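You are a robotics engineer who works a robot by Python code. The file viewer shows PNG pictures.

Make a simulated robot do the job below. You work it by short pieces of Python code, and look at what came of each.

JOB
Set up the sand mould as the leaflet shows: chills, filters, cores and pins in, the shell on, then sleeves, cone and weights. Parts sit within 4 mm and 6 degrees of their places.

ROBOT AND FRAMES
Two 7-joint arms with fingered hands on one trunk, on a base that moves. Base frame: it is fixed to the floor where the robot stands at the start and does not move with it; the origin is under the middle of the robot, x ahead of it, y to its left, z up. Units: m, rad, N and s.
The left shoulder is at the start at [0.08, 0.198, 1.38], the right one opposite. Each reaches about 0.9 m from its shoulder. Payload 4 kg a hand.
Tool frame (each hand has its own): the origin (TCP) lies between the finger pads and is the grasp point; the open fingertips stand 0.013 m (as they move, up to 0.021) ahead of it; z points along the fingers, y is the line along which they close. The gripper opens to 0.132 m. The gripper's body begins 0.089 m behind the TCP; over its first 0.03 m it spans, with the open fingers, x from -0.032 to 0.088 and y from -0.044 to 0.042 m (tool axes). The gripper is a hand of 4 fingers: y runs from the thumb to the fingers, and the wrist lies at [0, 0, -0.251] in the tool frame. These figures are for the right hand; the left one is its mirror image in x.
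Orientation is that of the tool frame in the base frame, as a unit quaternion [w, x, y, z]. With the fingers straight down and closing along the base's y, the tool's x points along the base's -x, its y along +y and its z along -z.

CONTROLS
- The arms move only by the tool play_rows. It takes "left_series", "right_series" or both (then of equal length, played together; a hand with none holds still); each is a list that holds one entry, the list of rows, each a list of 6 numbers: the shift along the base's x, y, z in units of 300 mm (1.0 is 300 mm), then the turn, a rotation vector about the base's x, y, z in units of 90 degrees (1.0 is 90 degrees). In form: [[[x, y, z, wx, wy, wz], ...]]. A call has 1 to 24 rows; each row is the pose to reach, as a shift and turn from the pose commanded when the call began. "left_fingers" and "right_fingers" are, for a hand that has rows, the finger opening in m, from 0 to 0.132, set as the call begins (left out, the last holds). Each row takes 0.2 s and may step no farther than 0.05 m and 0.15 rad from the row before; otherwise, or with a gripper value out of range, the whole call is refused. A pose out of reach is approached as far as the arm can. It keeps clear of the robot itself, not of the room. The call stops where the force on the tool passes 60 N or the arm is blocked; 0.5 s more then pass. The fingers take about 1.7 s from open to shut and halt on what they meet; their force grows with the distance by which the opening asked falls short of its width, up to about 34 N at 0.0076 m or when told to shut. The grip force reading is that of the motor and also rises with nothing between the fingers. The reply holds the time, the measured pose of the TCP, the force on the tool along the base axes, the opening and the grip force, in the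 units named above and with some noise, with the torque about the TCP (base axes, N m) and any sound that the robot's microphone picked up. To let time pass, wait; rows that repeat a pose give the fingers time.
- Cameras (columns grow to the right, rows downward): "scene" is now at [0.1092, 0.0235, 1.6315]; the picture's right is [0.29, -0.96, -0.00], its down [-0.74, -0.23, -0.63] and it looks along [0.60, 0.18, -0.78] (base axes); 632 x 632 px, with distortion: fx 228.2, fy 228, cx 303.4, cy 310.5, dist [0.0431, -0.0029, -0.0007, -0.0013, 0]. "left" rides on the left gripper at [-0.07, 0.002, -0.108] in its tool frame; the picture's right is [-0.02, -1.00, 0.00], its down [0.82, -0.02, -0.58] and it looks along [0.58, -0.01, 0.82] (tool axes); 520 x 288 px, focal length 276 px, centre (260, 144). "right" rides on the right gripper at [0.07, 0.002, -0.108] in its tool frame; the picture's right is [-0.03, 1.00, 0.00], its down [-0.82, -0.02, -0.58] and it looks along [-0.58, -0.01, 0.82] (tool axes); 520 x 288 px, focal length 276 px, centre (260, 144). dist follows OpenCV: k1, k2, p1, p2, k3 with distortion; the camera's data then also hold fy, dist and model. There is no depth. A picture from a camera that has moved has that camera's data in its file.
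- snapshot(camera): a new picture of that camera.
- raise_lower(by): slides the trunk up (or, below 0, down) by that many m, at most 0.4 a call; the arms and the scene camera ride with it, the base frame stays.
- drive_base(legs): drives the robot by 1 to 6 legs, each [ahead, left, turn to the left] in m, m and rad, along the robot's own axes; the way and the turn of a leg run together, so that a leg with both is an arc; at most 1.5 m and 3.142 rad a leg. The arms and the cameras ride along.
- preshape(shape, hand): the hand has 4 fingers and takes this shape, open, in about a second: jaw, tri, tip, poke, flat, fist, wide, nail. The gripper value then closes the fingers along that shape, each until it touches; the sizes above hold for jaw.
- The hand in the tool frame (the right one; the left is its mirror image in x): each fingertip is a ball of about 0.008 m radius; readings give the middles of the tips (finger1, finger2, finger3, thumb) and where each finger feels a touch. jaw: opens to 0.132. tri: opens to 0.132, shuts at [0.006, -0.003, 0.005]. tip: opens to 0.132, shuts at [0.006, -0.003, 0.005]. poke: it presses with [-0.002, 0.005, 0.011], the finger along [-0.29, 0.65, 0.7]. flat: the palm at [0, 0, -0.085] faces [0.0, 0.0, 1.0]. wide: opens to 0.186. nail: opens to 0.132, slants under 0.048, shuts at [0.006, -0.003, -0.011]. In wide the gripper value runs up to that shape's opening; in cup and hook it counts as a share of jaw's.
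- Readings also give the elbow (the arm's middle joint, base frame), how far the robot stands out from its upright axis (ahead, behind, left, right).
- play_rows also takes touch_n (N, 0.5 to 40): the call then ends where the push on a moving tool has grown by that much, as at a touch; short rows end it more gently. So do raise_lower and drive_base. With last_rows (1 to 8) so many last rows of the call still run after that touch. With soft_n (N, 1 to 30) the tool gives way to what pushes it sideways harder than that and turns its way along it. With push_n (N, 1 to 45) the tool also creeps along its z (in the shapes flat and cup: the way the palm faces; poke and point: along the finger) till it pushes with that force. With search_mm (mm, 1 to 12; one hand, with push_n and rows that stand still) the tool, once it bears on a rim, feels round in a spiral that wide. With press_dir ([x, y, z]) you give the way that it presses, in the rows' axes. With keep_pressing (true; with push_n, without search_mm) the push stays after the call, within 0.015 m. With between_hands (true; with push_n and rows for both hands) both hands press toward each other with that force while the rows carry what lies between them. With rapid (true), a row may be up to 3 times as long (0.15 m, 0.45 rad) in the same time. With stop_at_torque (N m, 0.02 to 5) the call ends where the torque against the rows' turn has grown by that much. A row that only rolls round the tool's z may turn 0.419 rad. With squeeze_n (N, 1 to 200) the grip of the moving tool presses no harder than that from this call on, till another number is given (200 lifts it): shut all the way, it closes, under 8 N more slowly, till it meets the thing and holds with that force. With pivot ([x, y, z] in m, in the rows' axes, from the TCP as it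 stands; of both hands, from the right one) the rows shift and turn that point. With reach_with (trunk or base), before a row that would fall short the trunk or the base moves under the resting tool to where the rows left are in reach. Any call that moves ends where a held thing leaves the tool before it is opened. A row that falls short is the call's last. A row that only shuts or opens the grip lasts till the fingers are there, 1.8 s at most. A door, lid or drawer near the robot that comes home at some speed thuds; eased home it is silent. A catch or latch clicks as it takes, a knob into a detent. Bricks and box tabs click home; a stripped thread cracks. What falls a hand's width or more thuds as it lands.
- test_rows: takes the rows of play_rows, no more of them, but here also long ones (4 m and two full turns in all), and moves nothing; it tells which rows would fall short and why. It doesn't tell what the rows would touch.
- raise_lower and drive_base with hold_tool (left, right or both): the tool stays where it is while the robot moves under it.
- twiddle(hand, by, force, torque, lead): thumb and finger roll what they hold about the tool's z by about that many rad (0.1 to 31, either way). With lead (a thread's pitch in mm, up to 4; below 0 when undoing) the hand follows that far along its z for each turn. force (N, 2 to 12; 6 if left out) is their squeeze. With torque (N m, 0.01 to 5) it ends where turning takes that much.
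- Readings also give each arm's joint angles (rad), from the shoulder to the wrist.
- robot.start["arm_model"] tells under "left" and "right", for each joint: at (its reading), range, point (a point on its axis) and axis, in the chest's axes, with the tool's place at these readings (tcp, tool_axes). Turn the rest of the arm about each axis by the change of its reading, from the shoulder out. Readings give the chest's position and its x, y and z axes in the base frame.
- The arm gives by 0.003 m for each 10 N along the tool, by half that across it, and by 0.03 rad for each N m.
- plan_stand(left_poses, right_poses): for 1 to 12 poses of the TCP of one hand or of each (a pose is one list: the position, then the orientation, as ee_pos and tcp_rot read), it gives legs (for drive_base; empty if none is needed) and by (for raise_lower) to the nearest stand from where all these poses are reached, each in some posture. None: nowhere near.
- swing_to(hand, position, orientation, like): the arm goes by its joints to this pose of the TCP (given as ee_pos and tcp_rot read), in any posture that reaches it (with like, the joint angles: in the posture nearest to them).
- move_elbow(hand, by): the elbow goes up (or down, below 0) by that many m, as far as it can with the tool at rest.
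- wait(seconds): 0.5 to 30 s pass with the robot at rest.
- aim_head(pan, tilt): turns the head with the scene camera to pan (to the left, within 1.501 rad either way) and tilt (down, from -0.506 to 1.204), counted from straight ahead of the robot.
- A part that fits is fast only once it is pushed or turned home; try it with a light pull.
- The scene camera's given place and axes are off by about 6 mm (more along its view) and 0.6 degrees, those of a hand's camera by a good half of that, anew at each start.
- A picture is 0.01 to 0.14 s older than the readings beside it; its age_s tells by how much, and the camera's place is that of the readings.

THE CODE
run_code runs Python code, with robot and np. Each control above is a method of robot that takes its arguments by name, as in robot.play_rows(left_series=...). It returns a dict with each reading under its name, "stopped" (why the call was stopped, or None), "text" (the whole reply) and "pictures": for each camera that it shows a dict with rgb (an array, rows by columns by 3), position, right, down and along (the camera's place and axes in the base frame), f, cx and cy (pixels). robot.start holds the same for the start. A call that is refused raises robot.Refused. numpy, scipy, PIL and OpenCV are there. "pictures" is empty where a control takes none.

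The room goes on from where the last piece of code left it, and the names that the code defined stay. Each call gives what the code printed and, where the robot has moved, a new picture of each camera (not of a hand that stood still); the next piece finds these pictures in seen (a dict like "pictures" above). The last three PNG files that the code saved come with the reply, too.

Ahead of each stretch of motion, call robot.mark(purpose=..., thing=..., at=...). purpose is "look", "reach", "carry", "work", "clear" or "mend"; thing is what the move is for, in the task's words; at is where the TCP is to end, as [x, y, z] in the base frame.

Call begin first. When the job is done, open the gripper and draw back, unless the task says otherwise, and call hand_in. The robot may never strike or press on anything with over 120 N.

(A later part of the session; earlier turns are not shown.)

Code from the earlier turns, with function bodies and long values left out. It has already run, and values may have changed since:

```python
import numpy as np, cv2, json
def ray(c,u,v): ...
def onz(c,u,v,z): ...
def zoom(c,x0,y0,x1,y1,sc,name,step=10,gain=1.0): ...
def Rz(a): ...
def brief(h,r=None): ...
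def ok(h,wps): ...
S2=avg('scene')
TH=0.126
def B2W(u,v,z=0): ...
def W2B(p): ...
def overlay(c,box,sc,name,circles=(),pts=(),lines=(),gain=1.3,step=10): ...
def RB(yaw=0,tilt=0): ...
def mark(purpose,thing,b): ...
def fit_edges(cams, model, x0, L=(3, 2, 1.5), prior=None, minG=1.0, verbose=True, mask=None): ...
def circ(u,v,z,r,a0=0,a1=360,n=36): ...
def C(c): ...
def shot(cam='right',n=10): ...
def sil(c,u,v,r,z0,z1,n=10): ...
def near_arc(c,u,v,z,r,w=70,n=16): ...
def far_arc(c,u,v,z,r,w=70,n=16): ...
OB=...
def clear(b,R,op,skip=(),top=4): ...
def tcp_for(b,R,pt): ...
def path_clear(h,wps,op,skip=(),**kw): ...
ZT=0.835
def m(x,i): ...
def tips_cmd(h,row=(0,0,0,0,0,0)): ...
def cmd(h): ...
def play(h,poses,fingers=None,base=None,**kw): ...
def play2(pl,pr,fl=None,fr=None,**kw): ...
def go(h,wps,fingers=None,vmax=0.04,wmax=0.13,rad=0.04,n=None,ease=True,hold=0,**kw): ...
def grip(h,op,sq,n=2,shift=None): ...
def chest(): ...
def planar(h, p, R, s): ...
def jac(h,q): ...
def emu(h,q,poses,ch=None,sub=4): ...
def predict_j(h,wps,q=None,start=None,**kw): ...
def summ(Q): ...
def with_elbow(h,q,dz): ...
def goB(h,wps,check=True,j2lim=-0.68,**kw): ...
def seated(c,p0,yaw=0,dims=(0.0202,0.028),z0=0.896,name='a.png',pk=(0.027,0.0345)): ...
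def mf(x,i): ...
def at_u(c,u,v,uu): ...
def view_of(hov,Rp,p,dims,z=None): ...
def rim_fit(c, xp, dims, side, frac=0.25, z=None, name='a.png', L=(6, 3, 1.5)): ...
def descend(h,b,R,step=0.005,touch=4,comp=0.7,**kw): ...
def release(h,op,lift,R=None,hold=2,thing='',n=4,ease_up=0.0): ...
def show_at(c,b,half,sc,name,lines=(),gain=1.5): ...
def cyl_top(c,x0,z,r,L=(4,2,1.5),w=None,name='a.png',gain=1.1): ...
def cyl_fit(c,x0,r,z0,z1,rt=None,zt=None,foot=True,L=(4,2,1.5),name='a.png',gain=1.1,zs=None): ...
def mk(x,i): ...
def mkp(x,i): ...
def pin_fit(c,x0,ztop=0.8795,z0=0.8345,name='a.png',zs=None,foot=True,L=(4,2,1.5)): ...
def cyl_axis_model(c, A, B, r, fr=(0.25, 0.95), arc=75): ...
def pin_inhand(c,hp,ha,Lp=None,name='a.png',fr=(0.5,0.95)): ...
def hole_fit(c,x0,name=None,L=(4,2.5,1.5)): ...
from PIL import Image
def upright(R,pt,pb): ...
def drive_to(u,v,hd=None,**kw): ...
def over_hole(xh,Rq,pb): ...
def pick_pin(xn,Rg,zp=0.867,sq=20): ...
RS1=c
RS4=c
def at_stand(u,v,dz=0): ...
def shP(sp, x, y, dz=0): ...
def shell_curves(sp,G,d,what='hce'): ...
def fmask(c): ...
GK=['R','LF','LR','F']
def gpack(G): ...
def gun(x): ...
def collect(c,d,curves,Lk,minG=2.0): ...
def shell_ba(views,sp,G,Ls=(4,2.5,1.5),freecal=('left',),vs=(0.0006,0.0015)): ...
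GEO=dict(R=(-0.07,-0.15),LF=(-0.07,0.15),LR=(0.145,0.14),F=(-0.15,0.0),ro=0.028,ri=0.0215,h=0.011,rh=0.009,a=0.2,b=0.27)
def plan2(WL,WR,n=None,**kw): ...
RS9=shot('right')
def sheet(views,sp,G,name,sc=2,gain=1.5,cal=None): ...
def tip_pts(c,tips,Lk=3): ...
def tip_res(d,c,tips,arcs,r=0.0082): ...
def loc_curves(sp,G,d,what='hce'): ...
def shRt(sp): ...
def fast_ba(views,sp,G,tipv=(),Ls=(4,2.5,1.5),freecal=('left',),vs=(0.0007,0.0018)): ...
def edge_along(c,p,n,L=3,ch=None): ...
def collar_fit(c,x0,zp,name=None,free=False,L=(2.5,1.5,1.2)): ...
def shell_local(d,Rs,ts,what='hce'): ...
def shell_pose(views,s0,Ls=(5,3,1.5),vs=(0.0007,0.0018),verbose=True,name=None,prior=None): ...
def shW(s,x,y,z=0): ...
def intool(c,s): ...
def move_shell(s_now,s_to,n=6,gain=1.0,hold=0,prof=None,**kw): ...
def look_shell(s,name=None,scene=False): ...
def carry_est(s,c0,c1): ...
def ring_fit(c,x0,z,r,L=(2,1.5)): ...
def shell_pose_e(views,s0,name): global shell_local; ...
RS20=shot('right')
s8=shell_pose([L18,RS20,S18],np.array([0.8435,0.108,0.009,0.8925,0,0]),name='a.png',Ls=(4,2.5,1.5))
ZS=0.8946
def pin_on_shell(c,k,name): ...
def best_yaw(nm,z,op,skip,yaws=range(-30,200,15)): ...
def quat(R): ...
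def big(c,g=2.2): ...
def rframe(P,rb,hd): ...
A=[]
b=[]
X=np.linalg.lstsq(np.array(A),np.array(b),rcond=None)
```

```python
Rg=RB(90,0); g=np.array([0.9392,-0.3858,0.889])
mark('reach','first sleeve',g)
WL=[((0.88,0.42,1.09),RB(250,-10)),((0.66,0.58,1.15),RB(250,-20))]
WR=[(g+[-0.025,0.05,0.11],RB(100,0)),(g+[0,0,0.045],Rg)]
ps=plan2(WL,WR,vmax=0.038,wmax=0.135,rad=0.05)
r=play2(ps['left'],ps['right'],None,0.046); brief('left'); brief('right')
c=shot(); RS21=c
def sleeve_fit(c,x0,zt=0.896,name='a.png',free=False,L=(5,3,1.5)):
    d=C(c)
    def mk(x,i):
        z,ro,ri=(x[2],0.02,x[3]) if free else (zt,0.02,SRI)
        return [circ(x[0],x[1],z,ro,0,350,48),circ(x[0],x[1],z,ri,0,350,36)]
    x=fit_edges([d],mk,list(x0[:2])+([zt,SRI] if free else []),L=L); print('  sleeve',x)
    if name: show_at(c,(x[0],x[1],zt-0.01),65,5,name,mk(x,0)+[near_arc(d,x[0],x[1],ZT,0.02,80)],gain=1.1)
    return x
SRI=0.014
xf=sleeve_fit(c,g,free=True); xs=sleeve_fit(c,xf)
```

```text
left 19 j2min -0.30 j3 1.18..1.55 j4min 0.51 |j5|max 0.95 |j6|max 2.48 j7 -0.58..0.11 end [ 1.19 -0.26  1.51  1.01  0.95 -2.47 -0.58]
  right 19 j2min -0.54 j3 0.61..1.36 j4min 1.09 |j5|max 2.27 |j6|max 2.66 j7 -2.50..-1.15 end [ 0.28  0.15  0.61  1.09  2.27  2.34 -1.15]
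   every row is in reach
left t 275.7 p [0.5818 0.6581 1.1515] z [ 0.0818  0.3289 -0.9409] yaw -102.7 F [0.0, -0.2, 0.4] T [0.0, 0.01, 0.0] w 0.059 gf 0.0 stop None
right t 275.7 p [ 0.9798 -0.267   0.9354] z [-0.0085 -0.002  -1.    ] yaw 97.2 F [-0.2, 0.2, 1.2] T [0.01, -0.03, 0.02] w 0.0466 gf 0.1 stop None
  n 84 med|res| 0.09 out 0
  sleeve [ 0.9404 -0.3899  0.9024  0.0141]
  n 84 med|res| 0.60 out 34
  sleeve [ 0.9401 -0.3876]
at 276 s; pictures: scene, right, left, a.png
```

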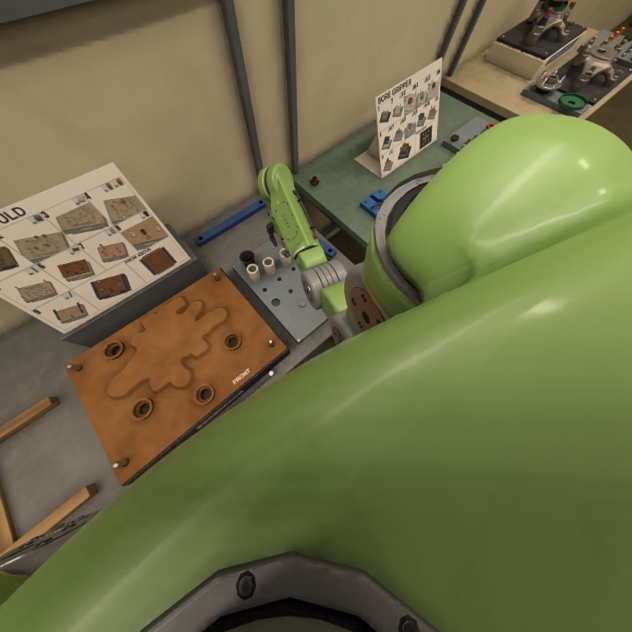

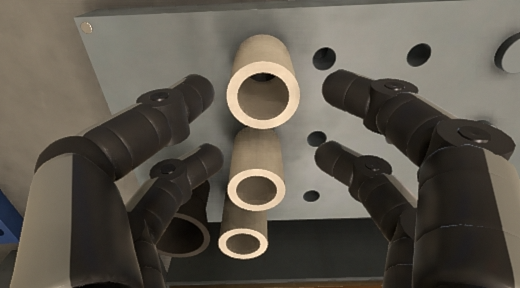

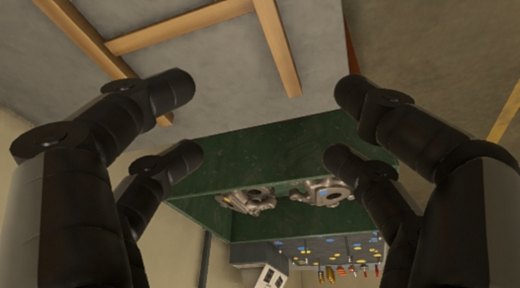

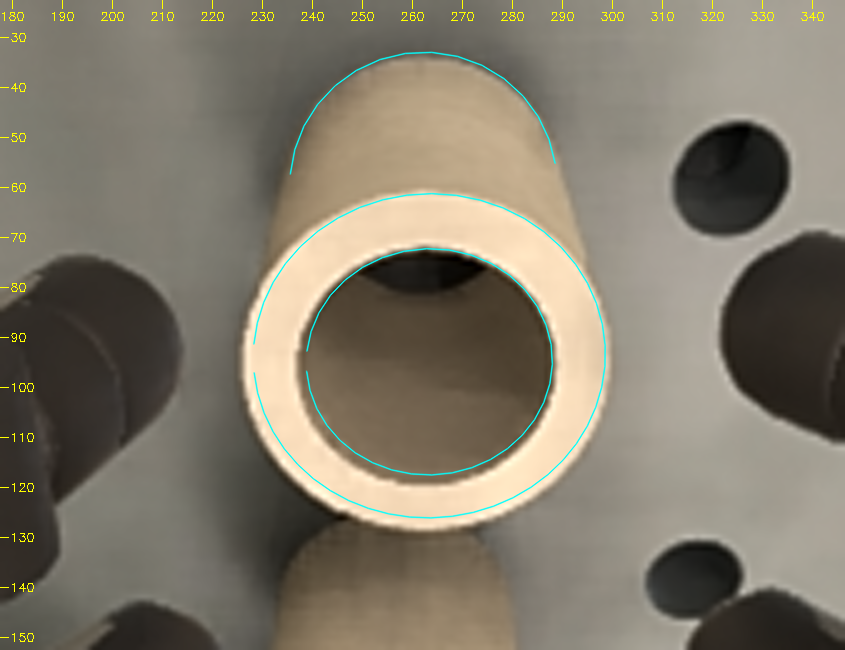

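```python
def sleeve_full(c,x0,name='a.png',L=(4,2.5,1.5)):
    d=C(c)
    def mk(x,i): return [circ(x[0],x[1],x[2],x[3],0,350,48),circ(x[0],x[1],x[2],x[4],0,350,36),near_arc(d,x[0],x[1],ZT,x[3],60,24)]+sil(d,x[0],x[1],x[3],ZT+0.015,x[2]-0.012)
    x=fit_edges([d],mk,x0,L=L); print('  sleeve',x)
    if name: show_at(c,(x[0],x[1],0.886),65,5,name,mk(x,0),gain=1.1)
    return x
x1=sleeve_full(c,[0.9404,-0.3865,0.896,0.0208,0.0146])
x2=sleeve_full(c,[0.946,-0.312,0.896,0.0208,0.0146],name='b.png')
x3=sleeve_full(c,[0.961,-0.2497,0.896,0.0208,0.0146],name=None)
```

```text
n 128 med|res| 0.10 out 5
  sleeve [ 0.9404 -0.3856  0.8934  0.0213  0.015 ]
  n 128 med|res| 0.12 out 9
  sleeve [ 0.9471 -0.3105  0.8935  0.0213  0.015 ]
  n 128 med|res| 0.13 out 14
  sleeve [ 0.9603 -0.2548  0.8993  0.0206  0.0143]
at 276 s; pictures: a.png, b.png
```

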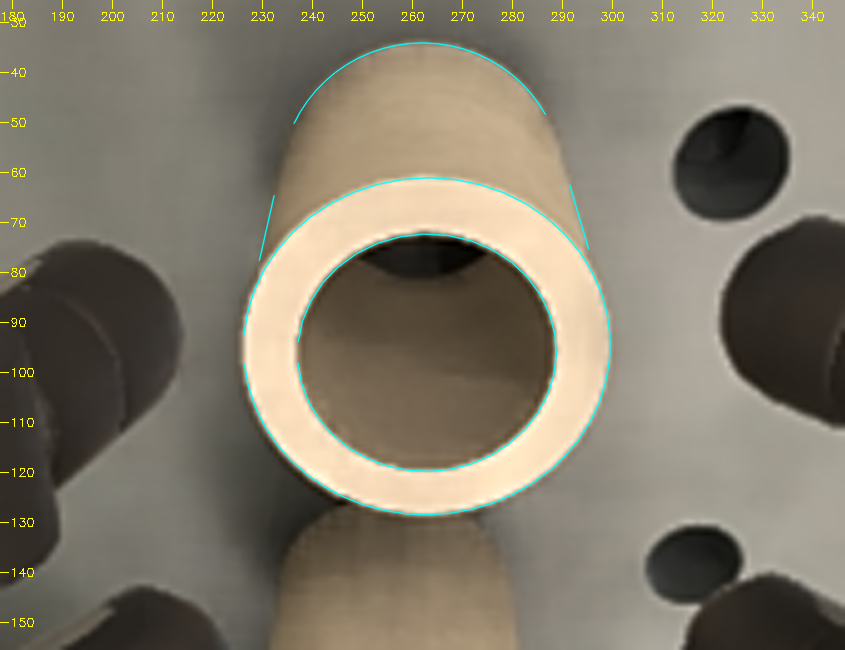

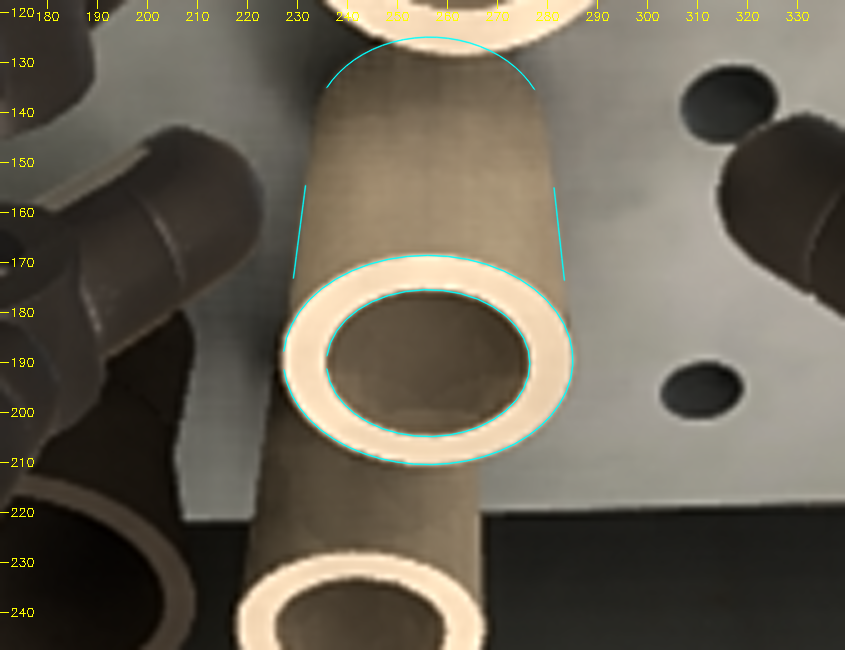

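```python
SRO,SRI,SZ=0.0211,0.0149,0.8948
def sleeve_fit(c,x0,zt=None,name='a.png',L=(5,3,1.5),arcs=False):
    d=C(c); zt=SZ if zt is None else zt
    def mk(x,i):
        return ([near_arc(d,x[0],x[1],zt,SRO,35,16),far_arc(d,x[0],x[1],zt,SRO,30,14)] if arcs else [circ(x[0],x[1],zt,SRO,0,350,48)])+[circ(x[0],x[1],zt,SRI,0,350,36)]
    x=fit_edges([d],mk,list(x0[:2]),L=L); print('  sleeve',x)
    if name: show_at(c,(x[0],x[1],zt-0.01),75,4,name,mk(x,0)+[near_arc(d,x[0],x[1],zt-0.06,SRO,60)],gain=1.1)
    return x
def pick_cyl(xs,Rg,z=0.887,sq=14,op=0.022):
    g=np.array([xs[0],xs[1],z]); goB('right',[(g,Rg)],vmax=0.015)
    c=shot(); x=sleeve_fit(c,xs,name=None); s=np.r_[x-W2B(c['tp'])[:2],0]; e=W2B(c['tp']-cmd('right')[0]); s2=s+0.5*np.r_[e[:2],0]; print('  off',np.round(s*1000,1),'shift',np.round(s2*1000,1))
    if np.linalg.norm(s2)>0.004: raise Exception('off')
    big=np.linalg.norm(s2)>0.0012
    grip('right',op,sq,shift=B2W(*s2) if big else None,n=3 if big else 2)
    c=shot(); x=sleeve_fit(c,x,arcs=True); return c,x
xs=sleeve_fit(c,x1,name=None)
c,x=pick_cyl(xs,Rg); print(c['tR'].T@(B2W(x[0],x[1],SZ)-c['tp']))
```

```text
n 84 med|res| 0.09 out 0
  sleeve [ 0.9404 -0.3863]
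  pred j2min 0.10 j3 0.64..0.76 j4min 0.93 |j5|max 2.42 |j6|max 2.26 j7 -1.09..-1.00 end [ 0.28  0.14  0.64  0.93  2.42  2.11 -1.  ]
right t 277.2 p [ 0.981  -0.2657  0.8874] z [-0.0046  0.0011 -1.    ] yaw 97.3 F [-0.2, -0.6, 0.2] T [0.02, -0.01, -0.01] w 0.0466 gf 0.1 stop None
  bench [ 0.9399 -0.3869  0.8874] aim [ 0.9404 -0.3863  0.887 ] q [0.283, 0.127, 0.649, 0.932, 2.417, 2.119, -1.011]
  n 84 med|res| 0.47 out 0
  sleeve [ 0.9401 -0.3864]
  off [0.2 0.4 0. ] shift [-0.2  0.2  0. ]
right t 278.5 p [ 0.9811 -0.2657  0.8872] z [-0.0042  0.0011 -1.    ] yaw 97.3 F [-0.3, -0.7, 1.0] T [0.0, -0.01, -0.02] w 0.0276 gf 13.5 stop None
  tips [[0.0173, 0.0183, 0.0038], [-0.0174, 0.0173, 0.0041], [-0.0181, -0.019, 0.004], [0.0189, -0.0191, 0.0035]] touch [[0.016, 0.0149, 0.0044], [-0.0143, 0.0126, 0.0037], [-0.0148, -0.0151, 0.004], [0.0152, -0.0156, 0.0037]]
  n 66 med|res| 0.17 out 0
  sleeve [ 0.9411 -0.3872]
[ 0.0003 -0.0011 -0.0076]
at 279 s; pictures: scene, right, a.png
```

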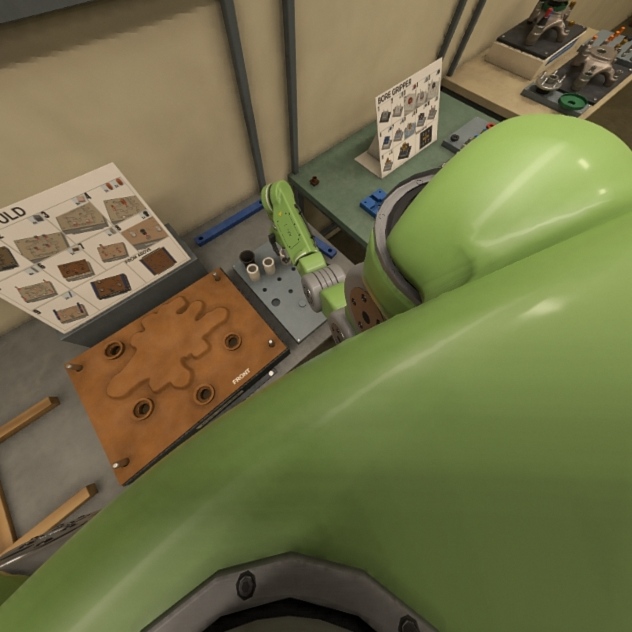

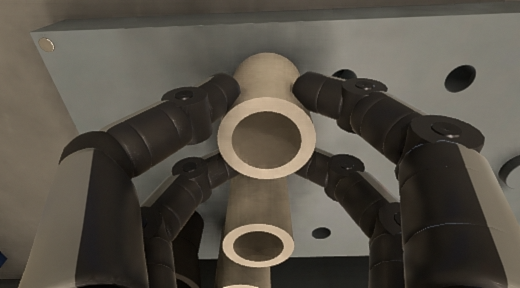

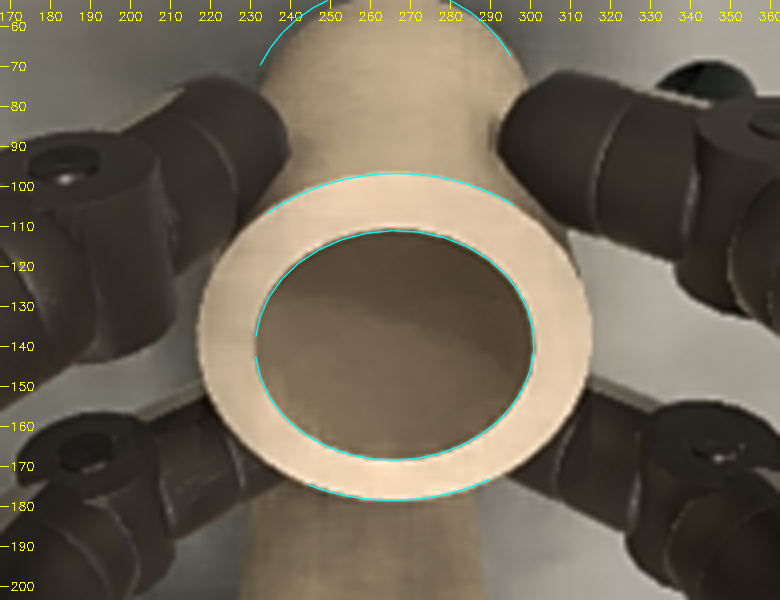

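```python
def cyl_inhand(c,top,Ls,rt,ri,rb,bot=None,name=None,L=(4,2.5,1.5),silr=None):
    d=C(c); R=c['tR']; p=c['tp']; o=R.T@(d['position']-p); bot=np.r_[top[:2],top[2]+Ls] if bot is None else bot
    def ends(x): return np.array([x[0],x[1],x[4]]),np.array([x[2],x[3],x[4]+Ls])
    def mk(x,i):
        A,B=ends(x); ax=(B-A)/np.linalg.norm(B-A); e1=np.array([1,0,0.])-ax*ax[0]; e1/=np.linalg.norm(e1); e2=np.cross(ax,e1)
        def arc(Cn,r,a0,a1,n): a=np.radians(np.linspace(a0,a1,n)); return (Cn+r*(np.outer(np.cos(a),e1)+np.outer(np.sin(a),e2)))@R.T+p
        return [arc(A,rt,-35,35,14),arc(A,rt,150,210,12),arc(A,ri,0,350,36),arc(B,rb,-55,55,30)]
    x0=[top[0],top[1],bot[0],bot[1],top[2]]
    x=fit_edges([d],mk,x0,L=L,prior=[0.002,0.002,0.003,0.003,0.001]); A,B=ends(x); print('  inhand',np.round(A*1000,1),np.round(B*1000,1))
    return A,B,mk(x,0)
def collar_near(c,x0,L=(4,2.5,1.5)):
    d=C(c); z=ZS+0.012
    def mk(x,i):
        o=W2B(d['position']); a=np.degrees(np.arctan2(o[1]-x[1],o[0]-x[0]))
        return [circ(x[0],x[1],z,0.029,a-60,a+60,30),circ(x[0],x[1],z,0.0235,a+35,a+70,8),circ(x[0],x[1],z,0.0235,a-70,a-35,8),circ(x[0],x[1],z,0.029,a+60,a+95,10),circ(x[0],x[1],z,0.029,a-95,a-60,10)]
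    x=fit_edges([d],mk,x0[:2],L=L,minG=0.6); return x,mk(x,0)
top=c['tR'].T@(B2W(x[0],x[1],SZ)-c['tp'])
top,bot,_=cyl_inhand(c,top,0.06,SRO,SRI,SRO)
OB.pop('s1',None)
COL={k:W2B(shW(s8,*GEO[k]))[:2] for k in GK}; COL['R']=np.array([0.7733,-0.0415]); print(COL)
Rq=upright(RB(90,0),top,bot); g=tcp_for((*COL['R'],ZS+0.012+0.012),Rq,bot)
mark('carry','first sleeve into the right collar',g-[0,0,0.024])
b=W2B(cmd('right')[0])
goB('right',[(b+[0,0,0.06],Rg),(b+[-0.02,0.04,0.125],Rg),(g+[0.005,-0.01,0.04],Rq),(g,Rq)],vmax=0.033,rad=0.05)
c=shot(); top,bot,L1=cyl_inhand(c,top,0.06,SRO,SRI,SRO,bot); xc,L2=collar_near(c,COL['R'])
print('collar',xc,'sleeve foot',W2B(c['tp']+c['tR']@bot))
overlay(C(c),(190,0,340,130),6,'a.png',lines=L1+L2,gain=1.3)
```

```text
n 92 med|res| 0.10 out 1
  inhand [-0.  -1.1 -7.1] [-1.  -0.1 52.9]
{'R': array([ 0.7733, -0.0415]), 'LF': array([0.7709, 0.2593]), 'LR': array([0.9859, 0.2513]), 'F': array([0.6923, 0.1085])}
  pred j2min -0.49 j3 0.69..1.27 j4min 0.93 |j5|max 2.38 |j6|max 2.86 j7 -1.26..-0.55 end [-0.66 -0.34  0.94  1.44  1.92  2.76 -0.55]
right t 282.4 p [0.7706 0.0565 0.9721] z [ 0.0214 -0.0183 -0.9996] yaw 97.2 F [-0.5, 0.2, 0.1] T [0.01, 0.0, -0.01] w 0.0274 gf 14.1 stop None
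  bench [ 0.7716 -0.0408  0.9721] aim [ 0.7723 -0.0416  0.9715] q [-0.665, -0.326, 0.892, 1.473, 1.906, 2.765, -0.553]
  n 92 med|res| 0.10 out 0
  inhand [ 0.1 -1.2 -7.1] [-1.1 -0.7 52.9]
  n 66 med|res| 0.12 out 3
collar [ 0.7736 -0.041 ] sleeve foot [ 0.7733 -0.0408  0.9192]
at 282 s; pictures: scene, right, a.png
```

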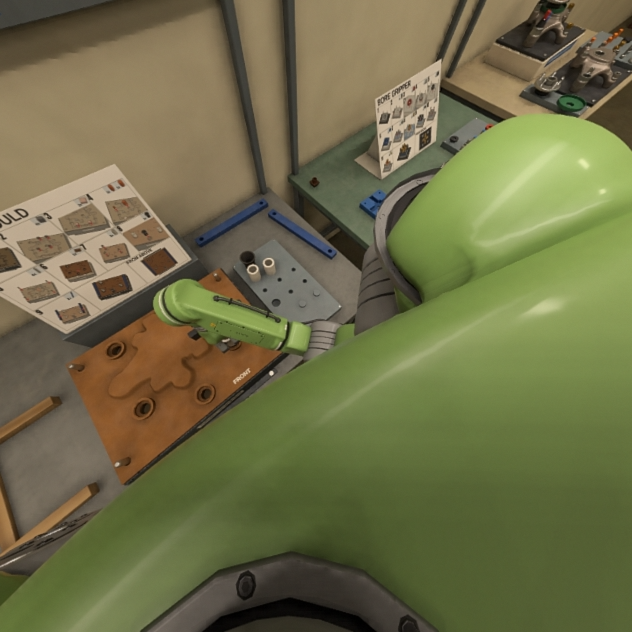

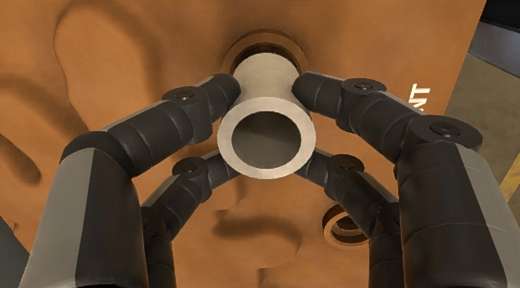

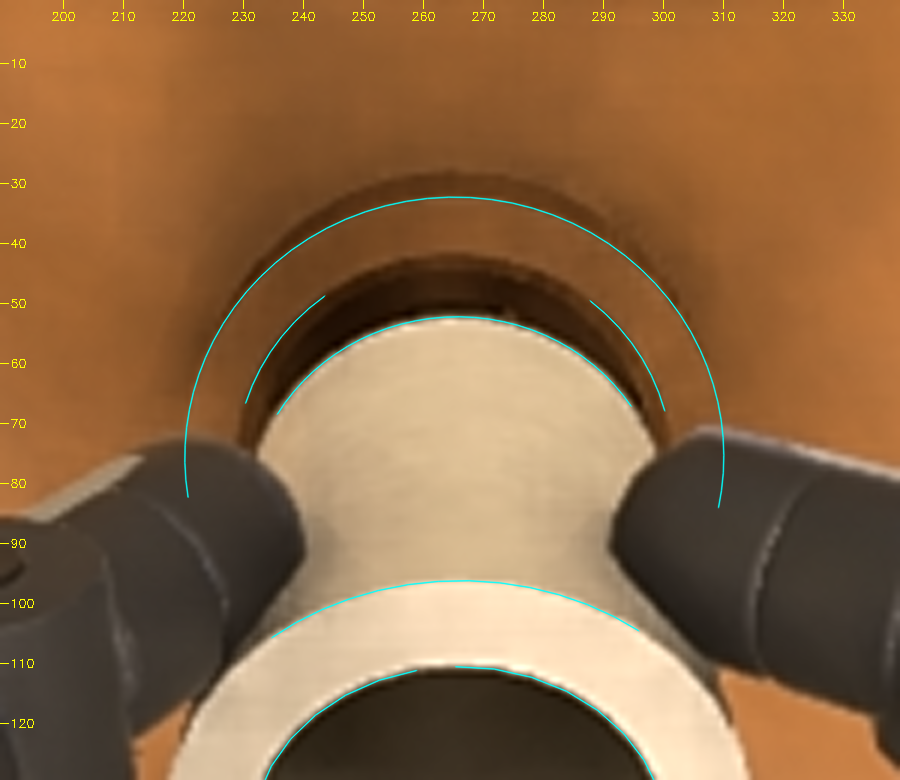

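```python
def seat(xc,Rq,bot,touch=6,comp=0.5,extra=0.003):
    g=tcp_for((xc[0],xc[1],ZS-extra),Rq,bot); r=descend('right',g,Rq,step=0.004,touch=touch,comp=comp)
    c=shot(); print('  foot',W2B(c['tp']+c['tR']@bot)); return c
c=seat(xc,Rq,bot)
top2,bot2,L1=cyl_inhand(c,top,0.06,SRO,SRI,SRO,bot); overlay(C(c),(190,20,340,190),5,'a.png',lines=L1+[circ(xc[0],xc[1],ZS+0.012,0.029)],gain=1.3)
```

```text
track err mm [-0.7  0.7  0.4]
right t 284.3 p [0.771  0.0549 0.9463] z [ 0.0228 -0.0147 -0.9996] yaw 97.1 F [0.2, 2.4, 3.6] T [0.1, 0.0, 0.03] w 0.0273 gf 13.9 stop None
  at [ 0.7718 -0.0424  0.9463] aim [ 0.7721 -0.0412  0.9445]
  foot [ 0.7736 -0.0423  0.8934]
  n 92 med|res| 0.28 out 5
  inhand [-0.9 -1.2 -5.8] [-4.3 -0.3 54.2]
at 284 s; pictures: scene, right, a.png
```

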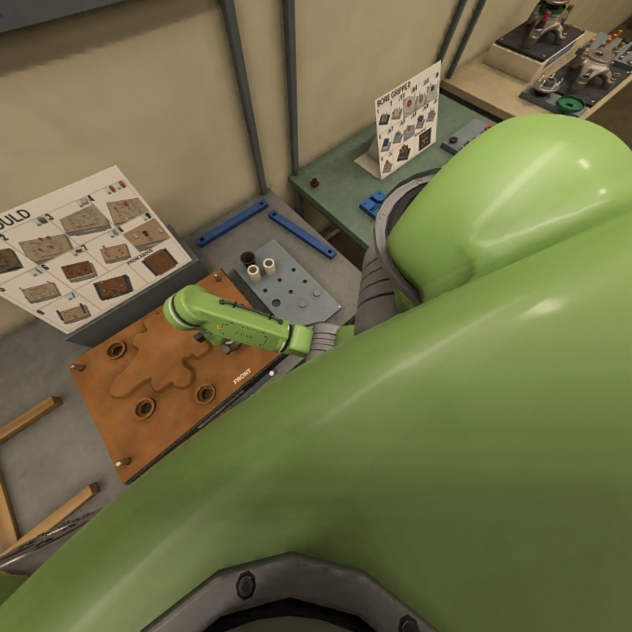

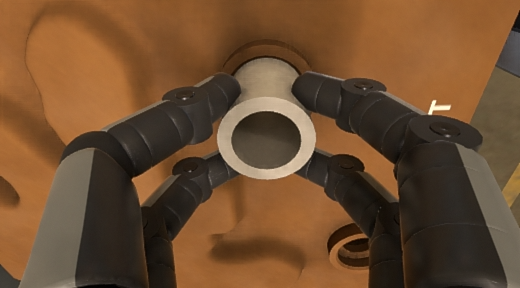

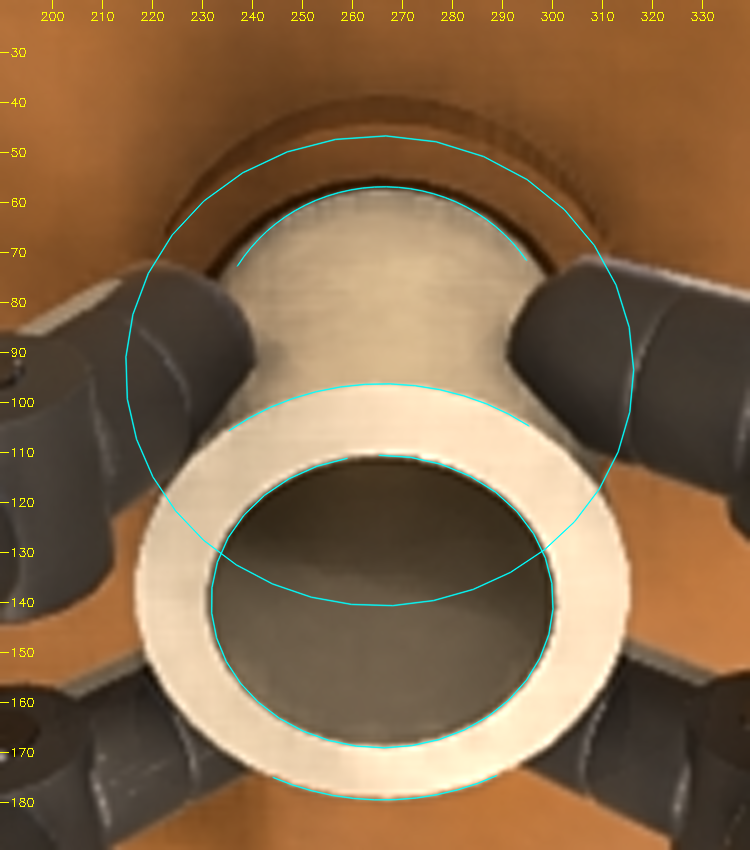

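```python
r=release('right',0.044,(0.005,-0.01,0.055),thing='first sleeve')
c=shot()
def sleeve_check(c,x0,name='b.png'):
    d=C(c); mk=lambda x,i:[circ(x[0],x[1],x[2],SRO,0,350,48),circ(x[0],x[1],x[2],SRI,0,350,36)]
    x=fit_edges([d],mk,[x0[0],x0[1],ZS+0.06],L=(5,3,1.5)); print('  top ring',x)
    show_at(c,(x[0],x[1],0.94),65,5,name,mk(x,0)+[circ(x0[0],x0[1],ZS+0.012,0.029)],gain=1.2); return x
SR=sleeve_check(c,xc); OB['sR']=('cyl',xc[0],xc[1],0.022,0.955)
for k in ('s2','s3'): OB[k]=OB[k][:3]+(0.0212,0.895)
OB['s2']=('cyl',0.9468,-0.3116,0.0212,0.895)
Rg=RB(61,0); g=np.array([0.9468,-0.3116,0.887]); print(clear(g,Rg,0.044))
mark('reach','second sleeve',g)
W=[(g+[-0.025,0.05,0.115],RB(66,0)),(g+[0,0,0.045],Rg)]; print(path_clear('right',W,0.044,rad=0.05))
goB('right',W,vmax=0.035,rad=0.05)
c=shot(); xs=sleeve_fit(c,g)
```

```text
right t 287.2 p [0.7784 0.0456 0.9995] z [ 0.0221 -0.0154 -0.9996] yaw 97.2 F [1.1, 0.4, -0.5] T [-0.05, 0.03, 0.0] w 0.0436 gf 0.1 stop None
  n 84 med|res| 0.09 out 0
  top ring [ 0.7743 -0.0417  0.953 ]
[('s2', 5.3), ('s3', 15.1), ('cone', 17.1), ('tray', 36.5)]
[('s2', 26.3), ('sR', 30.2), ('s3', 31.2), ('cone', 31.5)]
  pred j2min -0.41 j3 0.56..1.09 j4min 1.14 |j5|max 2.27 |j6|max 2.81 j7 -0.76..-0.49 end [ 0.12  0.15  0.56  1.14  2.27  2.35 -0.49]
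right t 290.0 p [ 0.9777 -0.1921  0.9321] z [-0.0012  0.0028 -1.    ] yaw 67.9 F [-0.5, -0.9, 0.4] T [0.01, -0.01, -0.02] w 0.0436 gf 0.0 stop None
  bench [ 0.9458 -0.3134  0.9321] aim [ 0.9468 -0.3116  0.932 ] q [0.126, 0.133, 0.572, 1.155, 2.262, 2.367, -0.499]
  n 84 med|res| 0.31 out 0
  sleeve [ 0.947  -0.3133]
at 290 s; pictures: scene, right, b.png, a.png
```

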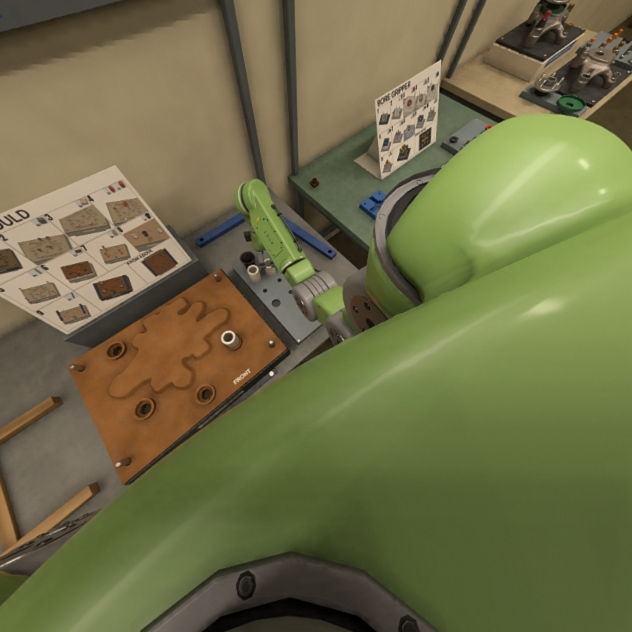

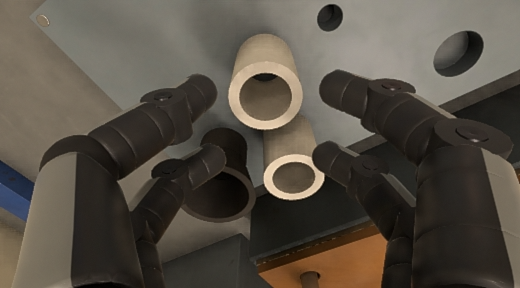

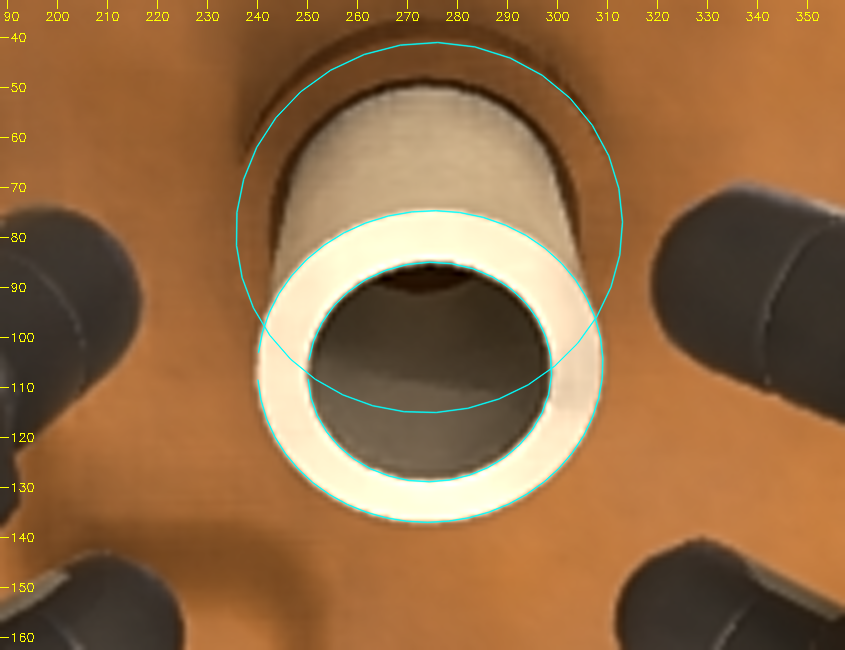

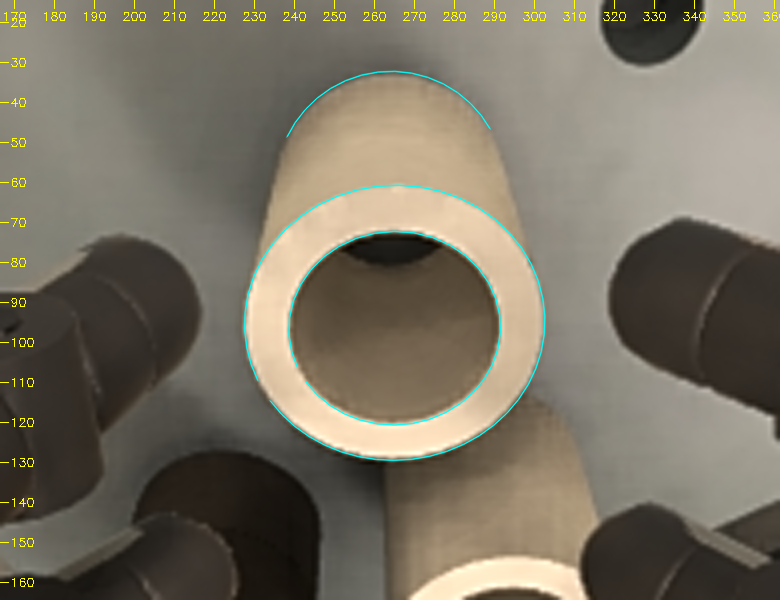

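```python
c,x=pick_cyl((0.9469,-0.3126),Rg)
top=c['tR'].T@(B2W(x[0],x[1],SZ)-c['tp']); top,bot,_=cyl_inhand(c,top,0.06,SRO,SRI,SRO)
OB.pop('s2',None)
mark('carry','second sleeve into the left front collar',(*COL['LF'],0.947))
b=W2B(cmd('right')[0])
goB('right',[(b+[0,0,0.075],Rg),(b+[-0.015,0.06,0.15],RB(95,0))],vmax=0.028,rad=0.04)
r=drive_to(0.41,0.17)
for yaw in (110,130,150):
    Rq=upright(RB(yaw,0),top,bot); g=tcp_for((*COL['LF'],ZS+0.024),Rq,bot)
    print(yaw,summ(predict_j('right',[(g+[0.03,-0.04,0.05],Rq),(g,Rq),(g-[0,0,0.024],Rq)])))
```

```text
pred j2min 0.15 j3 0.44..0.54 j4min 1.12 |j5|max 2.38 |j6|max 2.33 j7 -0.48..-0.38 end [ 0.12  0.18  0.44  1.12  2.38  2.17 -0.38]
right t 291.3 p [ 0.9792 -0.1918  0.8871] z [-0.0014  0.0011 -1.    ] yaw 68.0 F [-0.2, -0.8, -0.4] T [0.0, -0.02, -0.02] w 0.0436 gf 0.2 stop None
  bench [ 0.9473 -0.3133  0.8871] aim [ 0.9469 -0.3126  0.887 ] q [0.126, 0.175, 0.442, 1.131, 2.388, 2.171, -0.375]
  n 84 med|res| 0.24 out 0
  sleeve [ 0.9476 -0.3122]
  off [0.3 1.  0. ] shift [0.5 0.6 0. ]
right t 292.8 p [ 0.9791 -0.1917  0.8873] z [-0.0001  0.0014 -1.    ] yaw 68.0 F [0.3, 0.6, 0.6] T [-0.01, -0.02, -0.01] w 0.0256 gf 9.9 stop None
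  tips [[0.0168, 0.0173, 0.0033], [-0.018, 0.0186, 0.0037], [-0.0186, -0.0203, 0.0045], [0.0191, -0.017, 0.0037]] touch [[0.0136, 0.0135, 0.004], [-0.0151, 0.0147, 0.0039], [-0.0156, -0.0161, 0.0046], [0.0153, -0.0139, 0.0038]]
  n 66 med|res| 0.16 out 0
  sleeve [ 0.9488 -0.3119]
  n 92 med|res| 0.13 out 0
  inhand [-1.8 -0.7 -7.7] [-1.6 -0.3 52.3]
  pred j2min -0.06 j3 0.48..1.13 j4min 0.95 |j5|max 2.35 |j6|max 2.74 j7 -1.26..-0.41 end [-0.01 -0.06  1.13  0.95  1.96  2.74 -1.26]
right t 295.3 p [ 0.9549 -0.1345  1.0364] z [ 0.0022  0.0002 -1.    ] yaw 102.1 F [-0.6, -0.1, 0.2] T [-0.02, 0.01, 0.0] w 0.0256 gf 9.9 stop None
  bench [ 0.9304 -0.2535  1.0364] aim [ 0.9321 -0.2525  1.037 ] q [-0.005, -0.068, 1.14, 0.96, 1.957, 2.742, -1.265]
  robot bench [0.4125 0.167 ] heading 0.126 stop None
110 j2min -0.34 j3 0.82..1.29 j4min 0.89 |j5|max 2.18 |j6|max 2.73 j7 -1.19..-0.53 end [-0.79 -0.18  0.82  1.28  2.18  2.47 -0.53]
130 j2min -0.36 j3 0.93..1.32 j4min 0.89 |j5|max 2.23 |j6|max 2.68 j7 -1.22..-0.83 end [-0.78 -0.23  0.93  1.19  2.23  2.41 -0.83]
150 j2min -0.38 j3 1.02..1.36 j4min 0.88 |j5|max 2.27 |j6|max 2.65 j7 -1.44..-1.14 end [-0.78 -0.27  1.02  1.11  2.27  2.36 -1.14]
at 298 s; pictures: scene, right, left, a.png
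```

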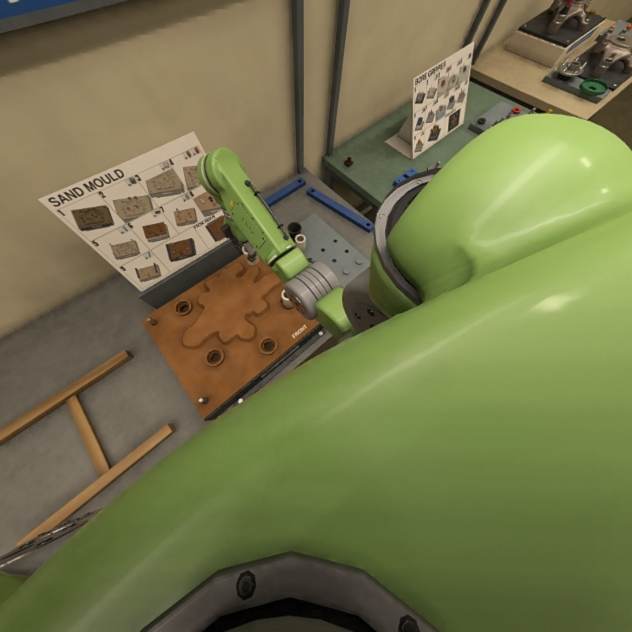

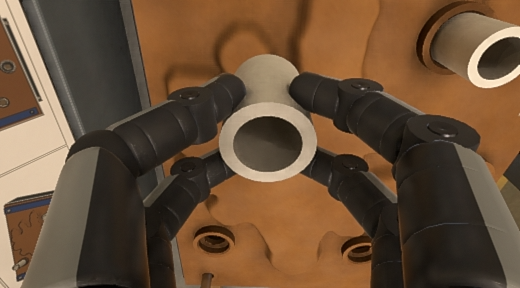

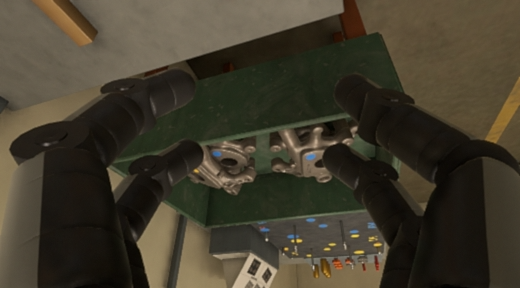

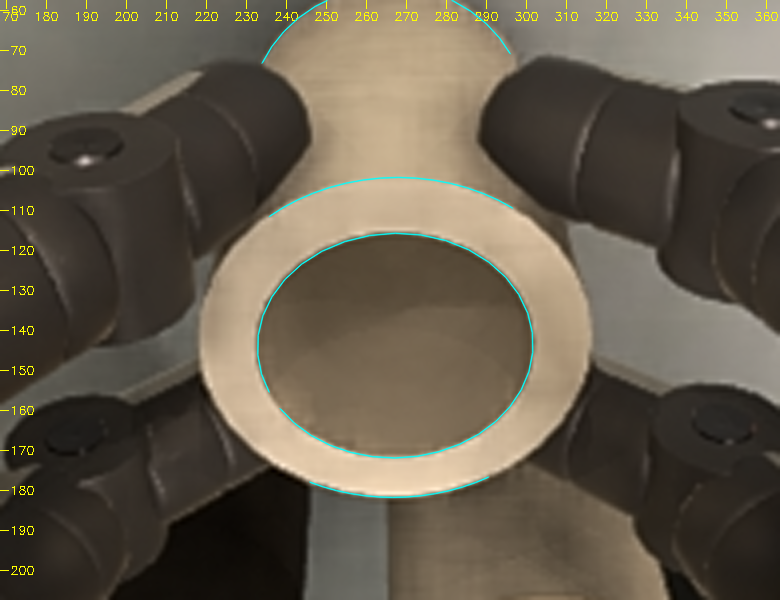

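```python
c=shot(); top,bot,_=cyl_inhand(c,top,0.06,SRO,SRI,SRO,bot)
Rq=upright(RB(120,0),top,bot); g=tcp_for((*COL['LF'],ZS+0.024),Rq,bot)
goB('right',[(g+[0.015,-0.025,0.045],Rq),(g,Rq)],vmax=0.03,rad=0.04)
c=shot(); top,bot,L1=cyl_inhand(c,top,0.06,SRO,SRI,SRO,bot); xc,L2=collar_near(c,COL['LF'])
print('collar',xc,'sleeve foot',W2B(c['tp']+c['tR']@bot))
overlay(C(c),(190,0,340,130),6,'a.png',lines=L1+L2,gain=1.3)
```

```text
n 92 med|res| 0.09 out 0
  inhand [-1.8 -0.6 -7.6] [-1.6 -0.1 52.4]
  pred j2min -0.37 j3 0.97..1.30 j4min 0.90 |j5|max 2.13 |j6|max 2.70 j7 -1.19..-0.75 end [-0.79 -0.23  0.97  1.22  2.13  2.54 -0.75]
right t 301.1 p [0.7328 0.351  0.9705] z [ 0.0023  0.0038 -0.9999] yaw 127.2 F [0.2, 0.1, -0.8] T [0.01, 0.01, -0.01] w 0.0247 gf 12.6 stop None
  bench [0.7711 0.2561 0.9705] aim [0.7712 0.2575 0.971 ] q [-0.791, -0.236, 0.988, 1.199, 2.133, 2.534, -0.742]
  n 92 med|res| 0.11 out 0
  inhand [-1.7 -0.7 -7.7] [-2.3 -0.4 52.3]
  n 66 med|res| 0.16 out 7
collar [0.7715 0.2584] sleeve foot [0.7705 0.2585 0.9182]
at 301 s; pictures: scene, right, a.png
```

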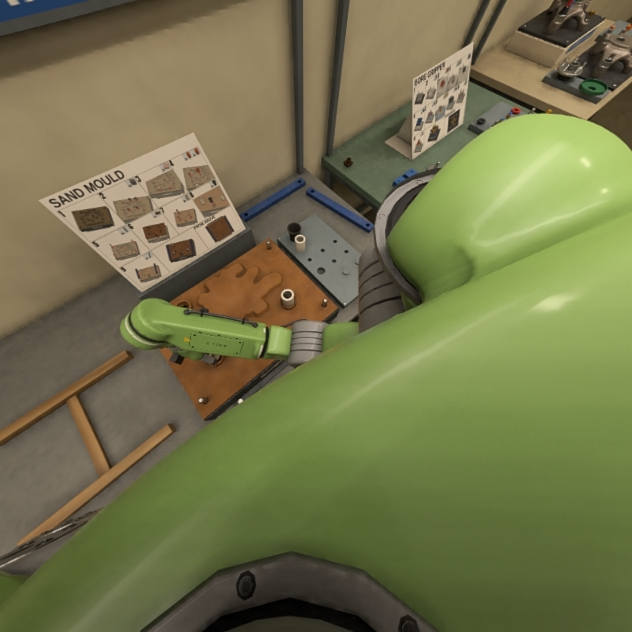

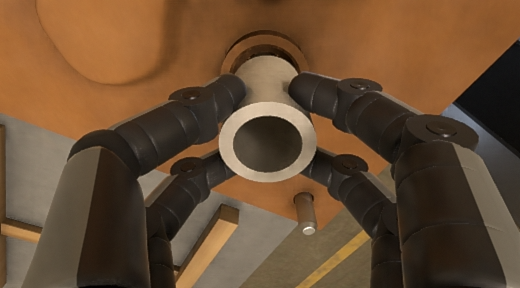

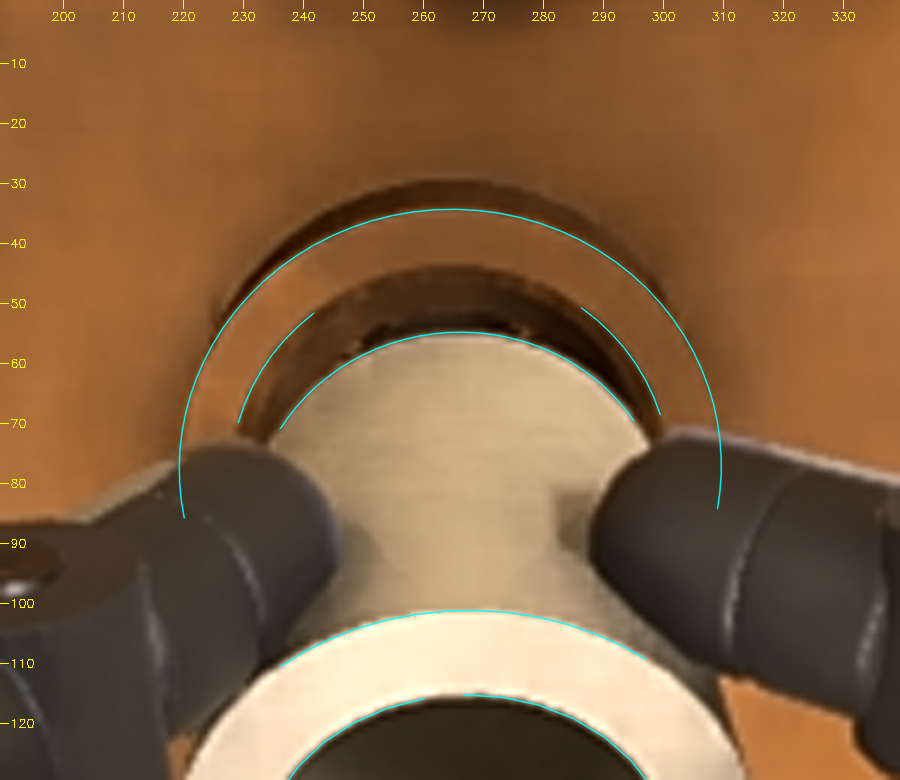

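```python
c=seat(xc,Rq,bot,comp=0.4)
A_,B_,L1=cyl_inhand(c,top,0.06,SRO,SRI,SRO,bot); overlay(C(c),(190,20,340,190),5,'a.png',lines=L1[:3]+[circ(xc[0],xc[1],ZS+0.012,0.029)],gain=1.3)
```

```text
track err mm [-0.3 -1.1 -0.5]
right t 303.2 p [0.7333 0.3502 0.9464] z [ 0.0052  0.0142 -0.9998] yaw 127.3 F [-1.3, 1.5, 2.8] T [0.04, 0.03, 0.03] w 0.0248 gf 13.5 stop None
  at [0.7715 0.2552 0.9464] aim [0.7719 0.2559 0.9439]
  foot [0.7711 0.2581 0.8941]
  n 92 med|res| 0.26 out 11
  inhand [-2.4 -0.9 -6.9] [-4.8 -1.4 53.1]
at 303 s; pictures: scene, right, a.png
```

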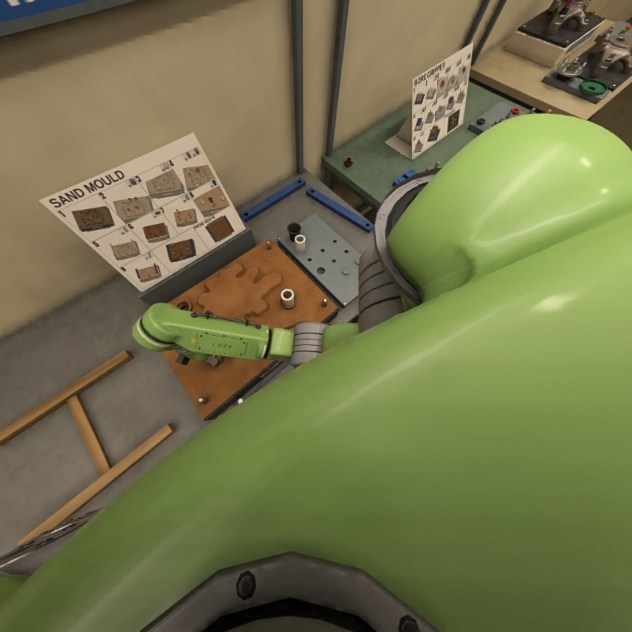

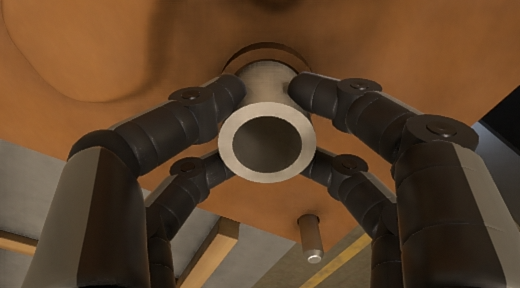

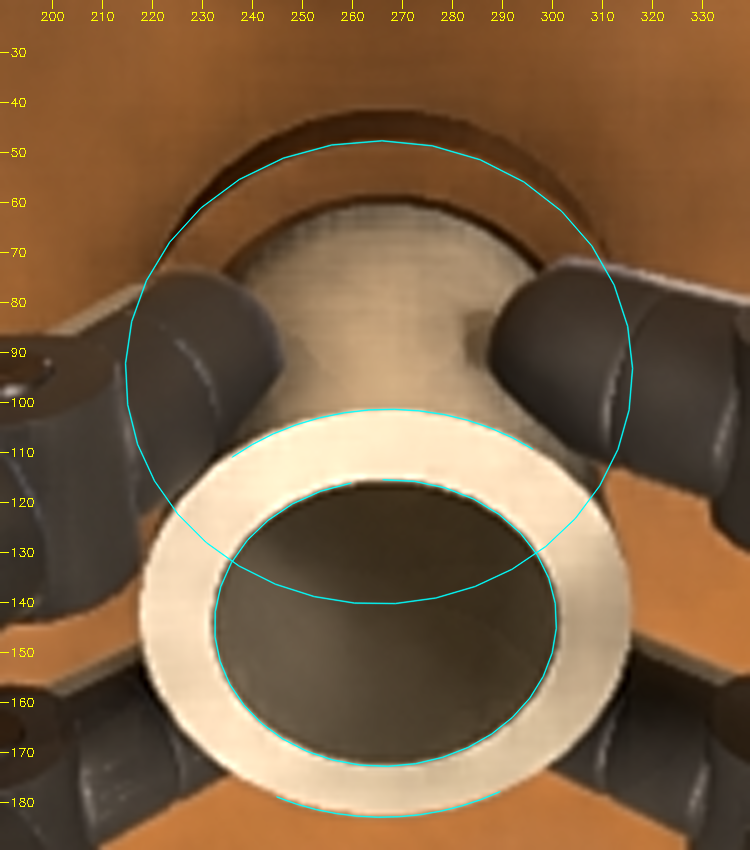

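```python
r=release('right',0.044,(0.008,-0.01,0.058),thing='second sleeve')
c=shot(); SLF=sleeve_check(c,xc); OB['sLF']=('cyl',xc[0],xc[1],0.022,0.955)
Rg=RB(165,0); g=np.array([0.9608,-0.2497,0.887]); print(clear(g,Rg,0.044))
mark('reach','third sleeve',g)
W=[(np.array([0.86,0.05,1.025]),RB(140,0)),(g+[-0.012,0.025,0.12],RB(162,0)),(g+[0,0,0.045],Rg)]; print(path_clear('right',W,0.044,rad=0.05))
goB('right',W,vmax=0.038,rad=0.05)
c=shot(); xs=sleeve_fit(c,g); RS22=c
```

```text
right t 306.4 p [0.7426 0.3423 1.0019] z [ 0.0073  0.0133 -1.    ] yaw 127.2 F [0.0, -0.8, 0.3] T [0.0, 0.02, -0.04] w 0.0444 gf 0.0 stop None
  n 84 med|res| 0.09 out 0
  top ring [0.7708 0.2592 0.9529]
[('s3', 5.1), ('cone', 10.4), ('mould', 24.5), ('tray', 36.5)]
[('cone', 26.1), ('s3', 26.3), ('sLF', 34.8), ('mould', 49.1)]
  pred j2min -0.48 j3 0.85..1.46 j4min 0.48 |j5|max 2.49 |j6|max 2.64 j7 -2.45..-0.95 end [ 0.44  0.29  0.85  0.48  2.49  1.98 -2.4 ]
right t 310.8 p [ 0.9845 -0.1272  0.9332] z [-0.0019 -0.003  -1.    ] yaw 172.1 F [-0.2, 0.5, -0.4] T [-0.01, 0.02, -0.02] w 0.0444 gf 0.1 stop None
  bench [ 0.9607 -0.2499  0.9332] aim [ 0.9608 -0.2497  0.932 ] q [0.438, 0.279, 0.852, 0.494, 2.482, 1.99, -2.4]
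  n 84 med|res| 0.26 out 0
  sleeve [ 0.9607 -0.2493]
at 311 s; pictures: scene, right, b.png, a.png
```

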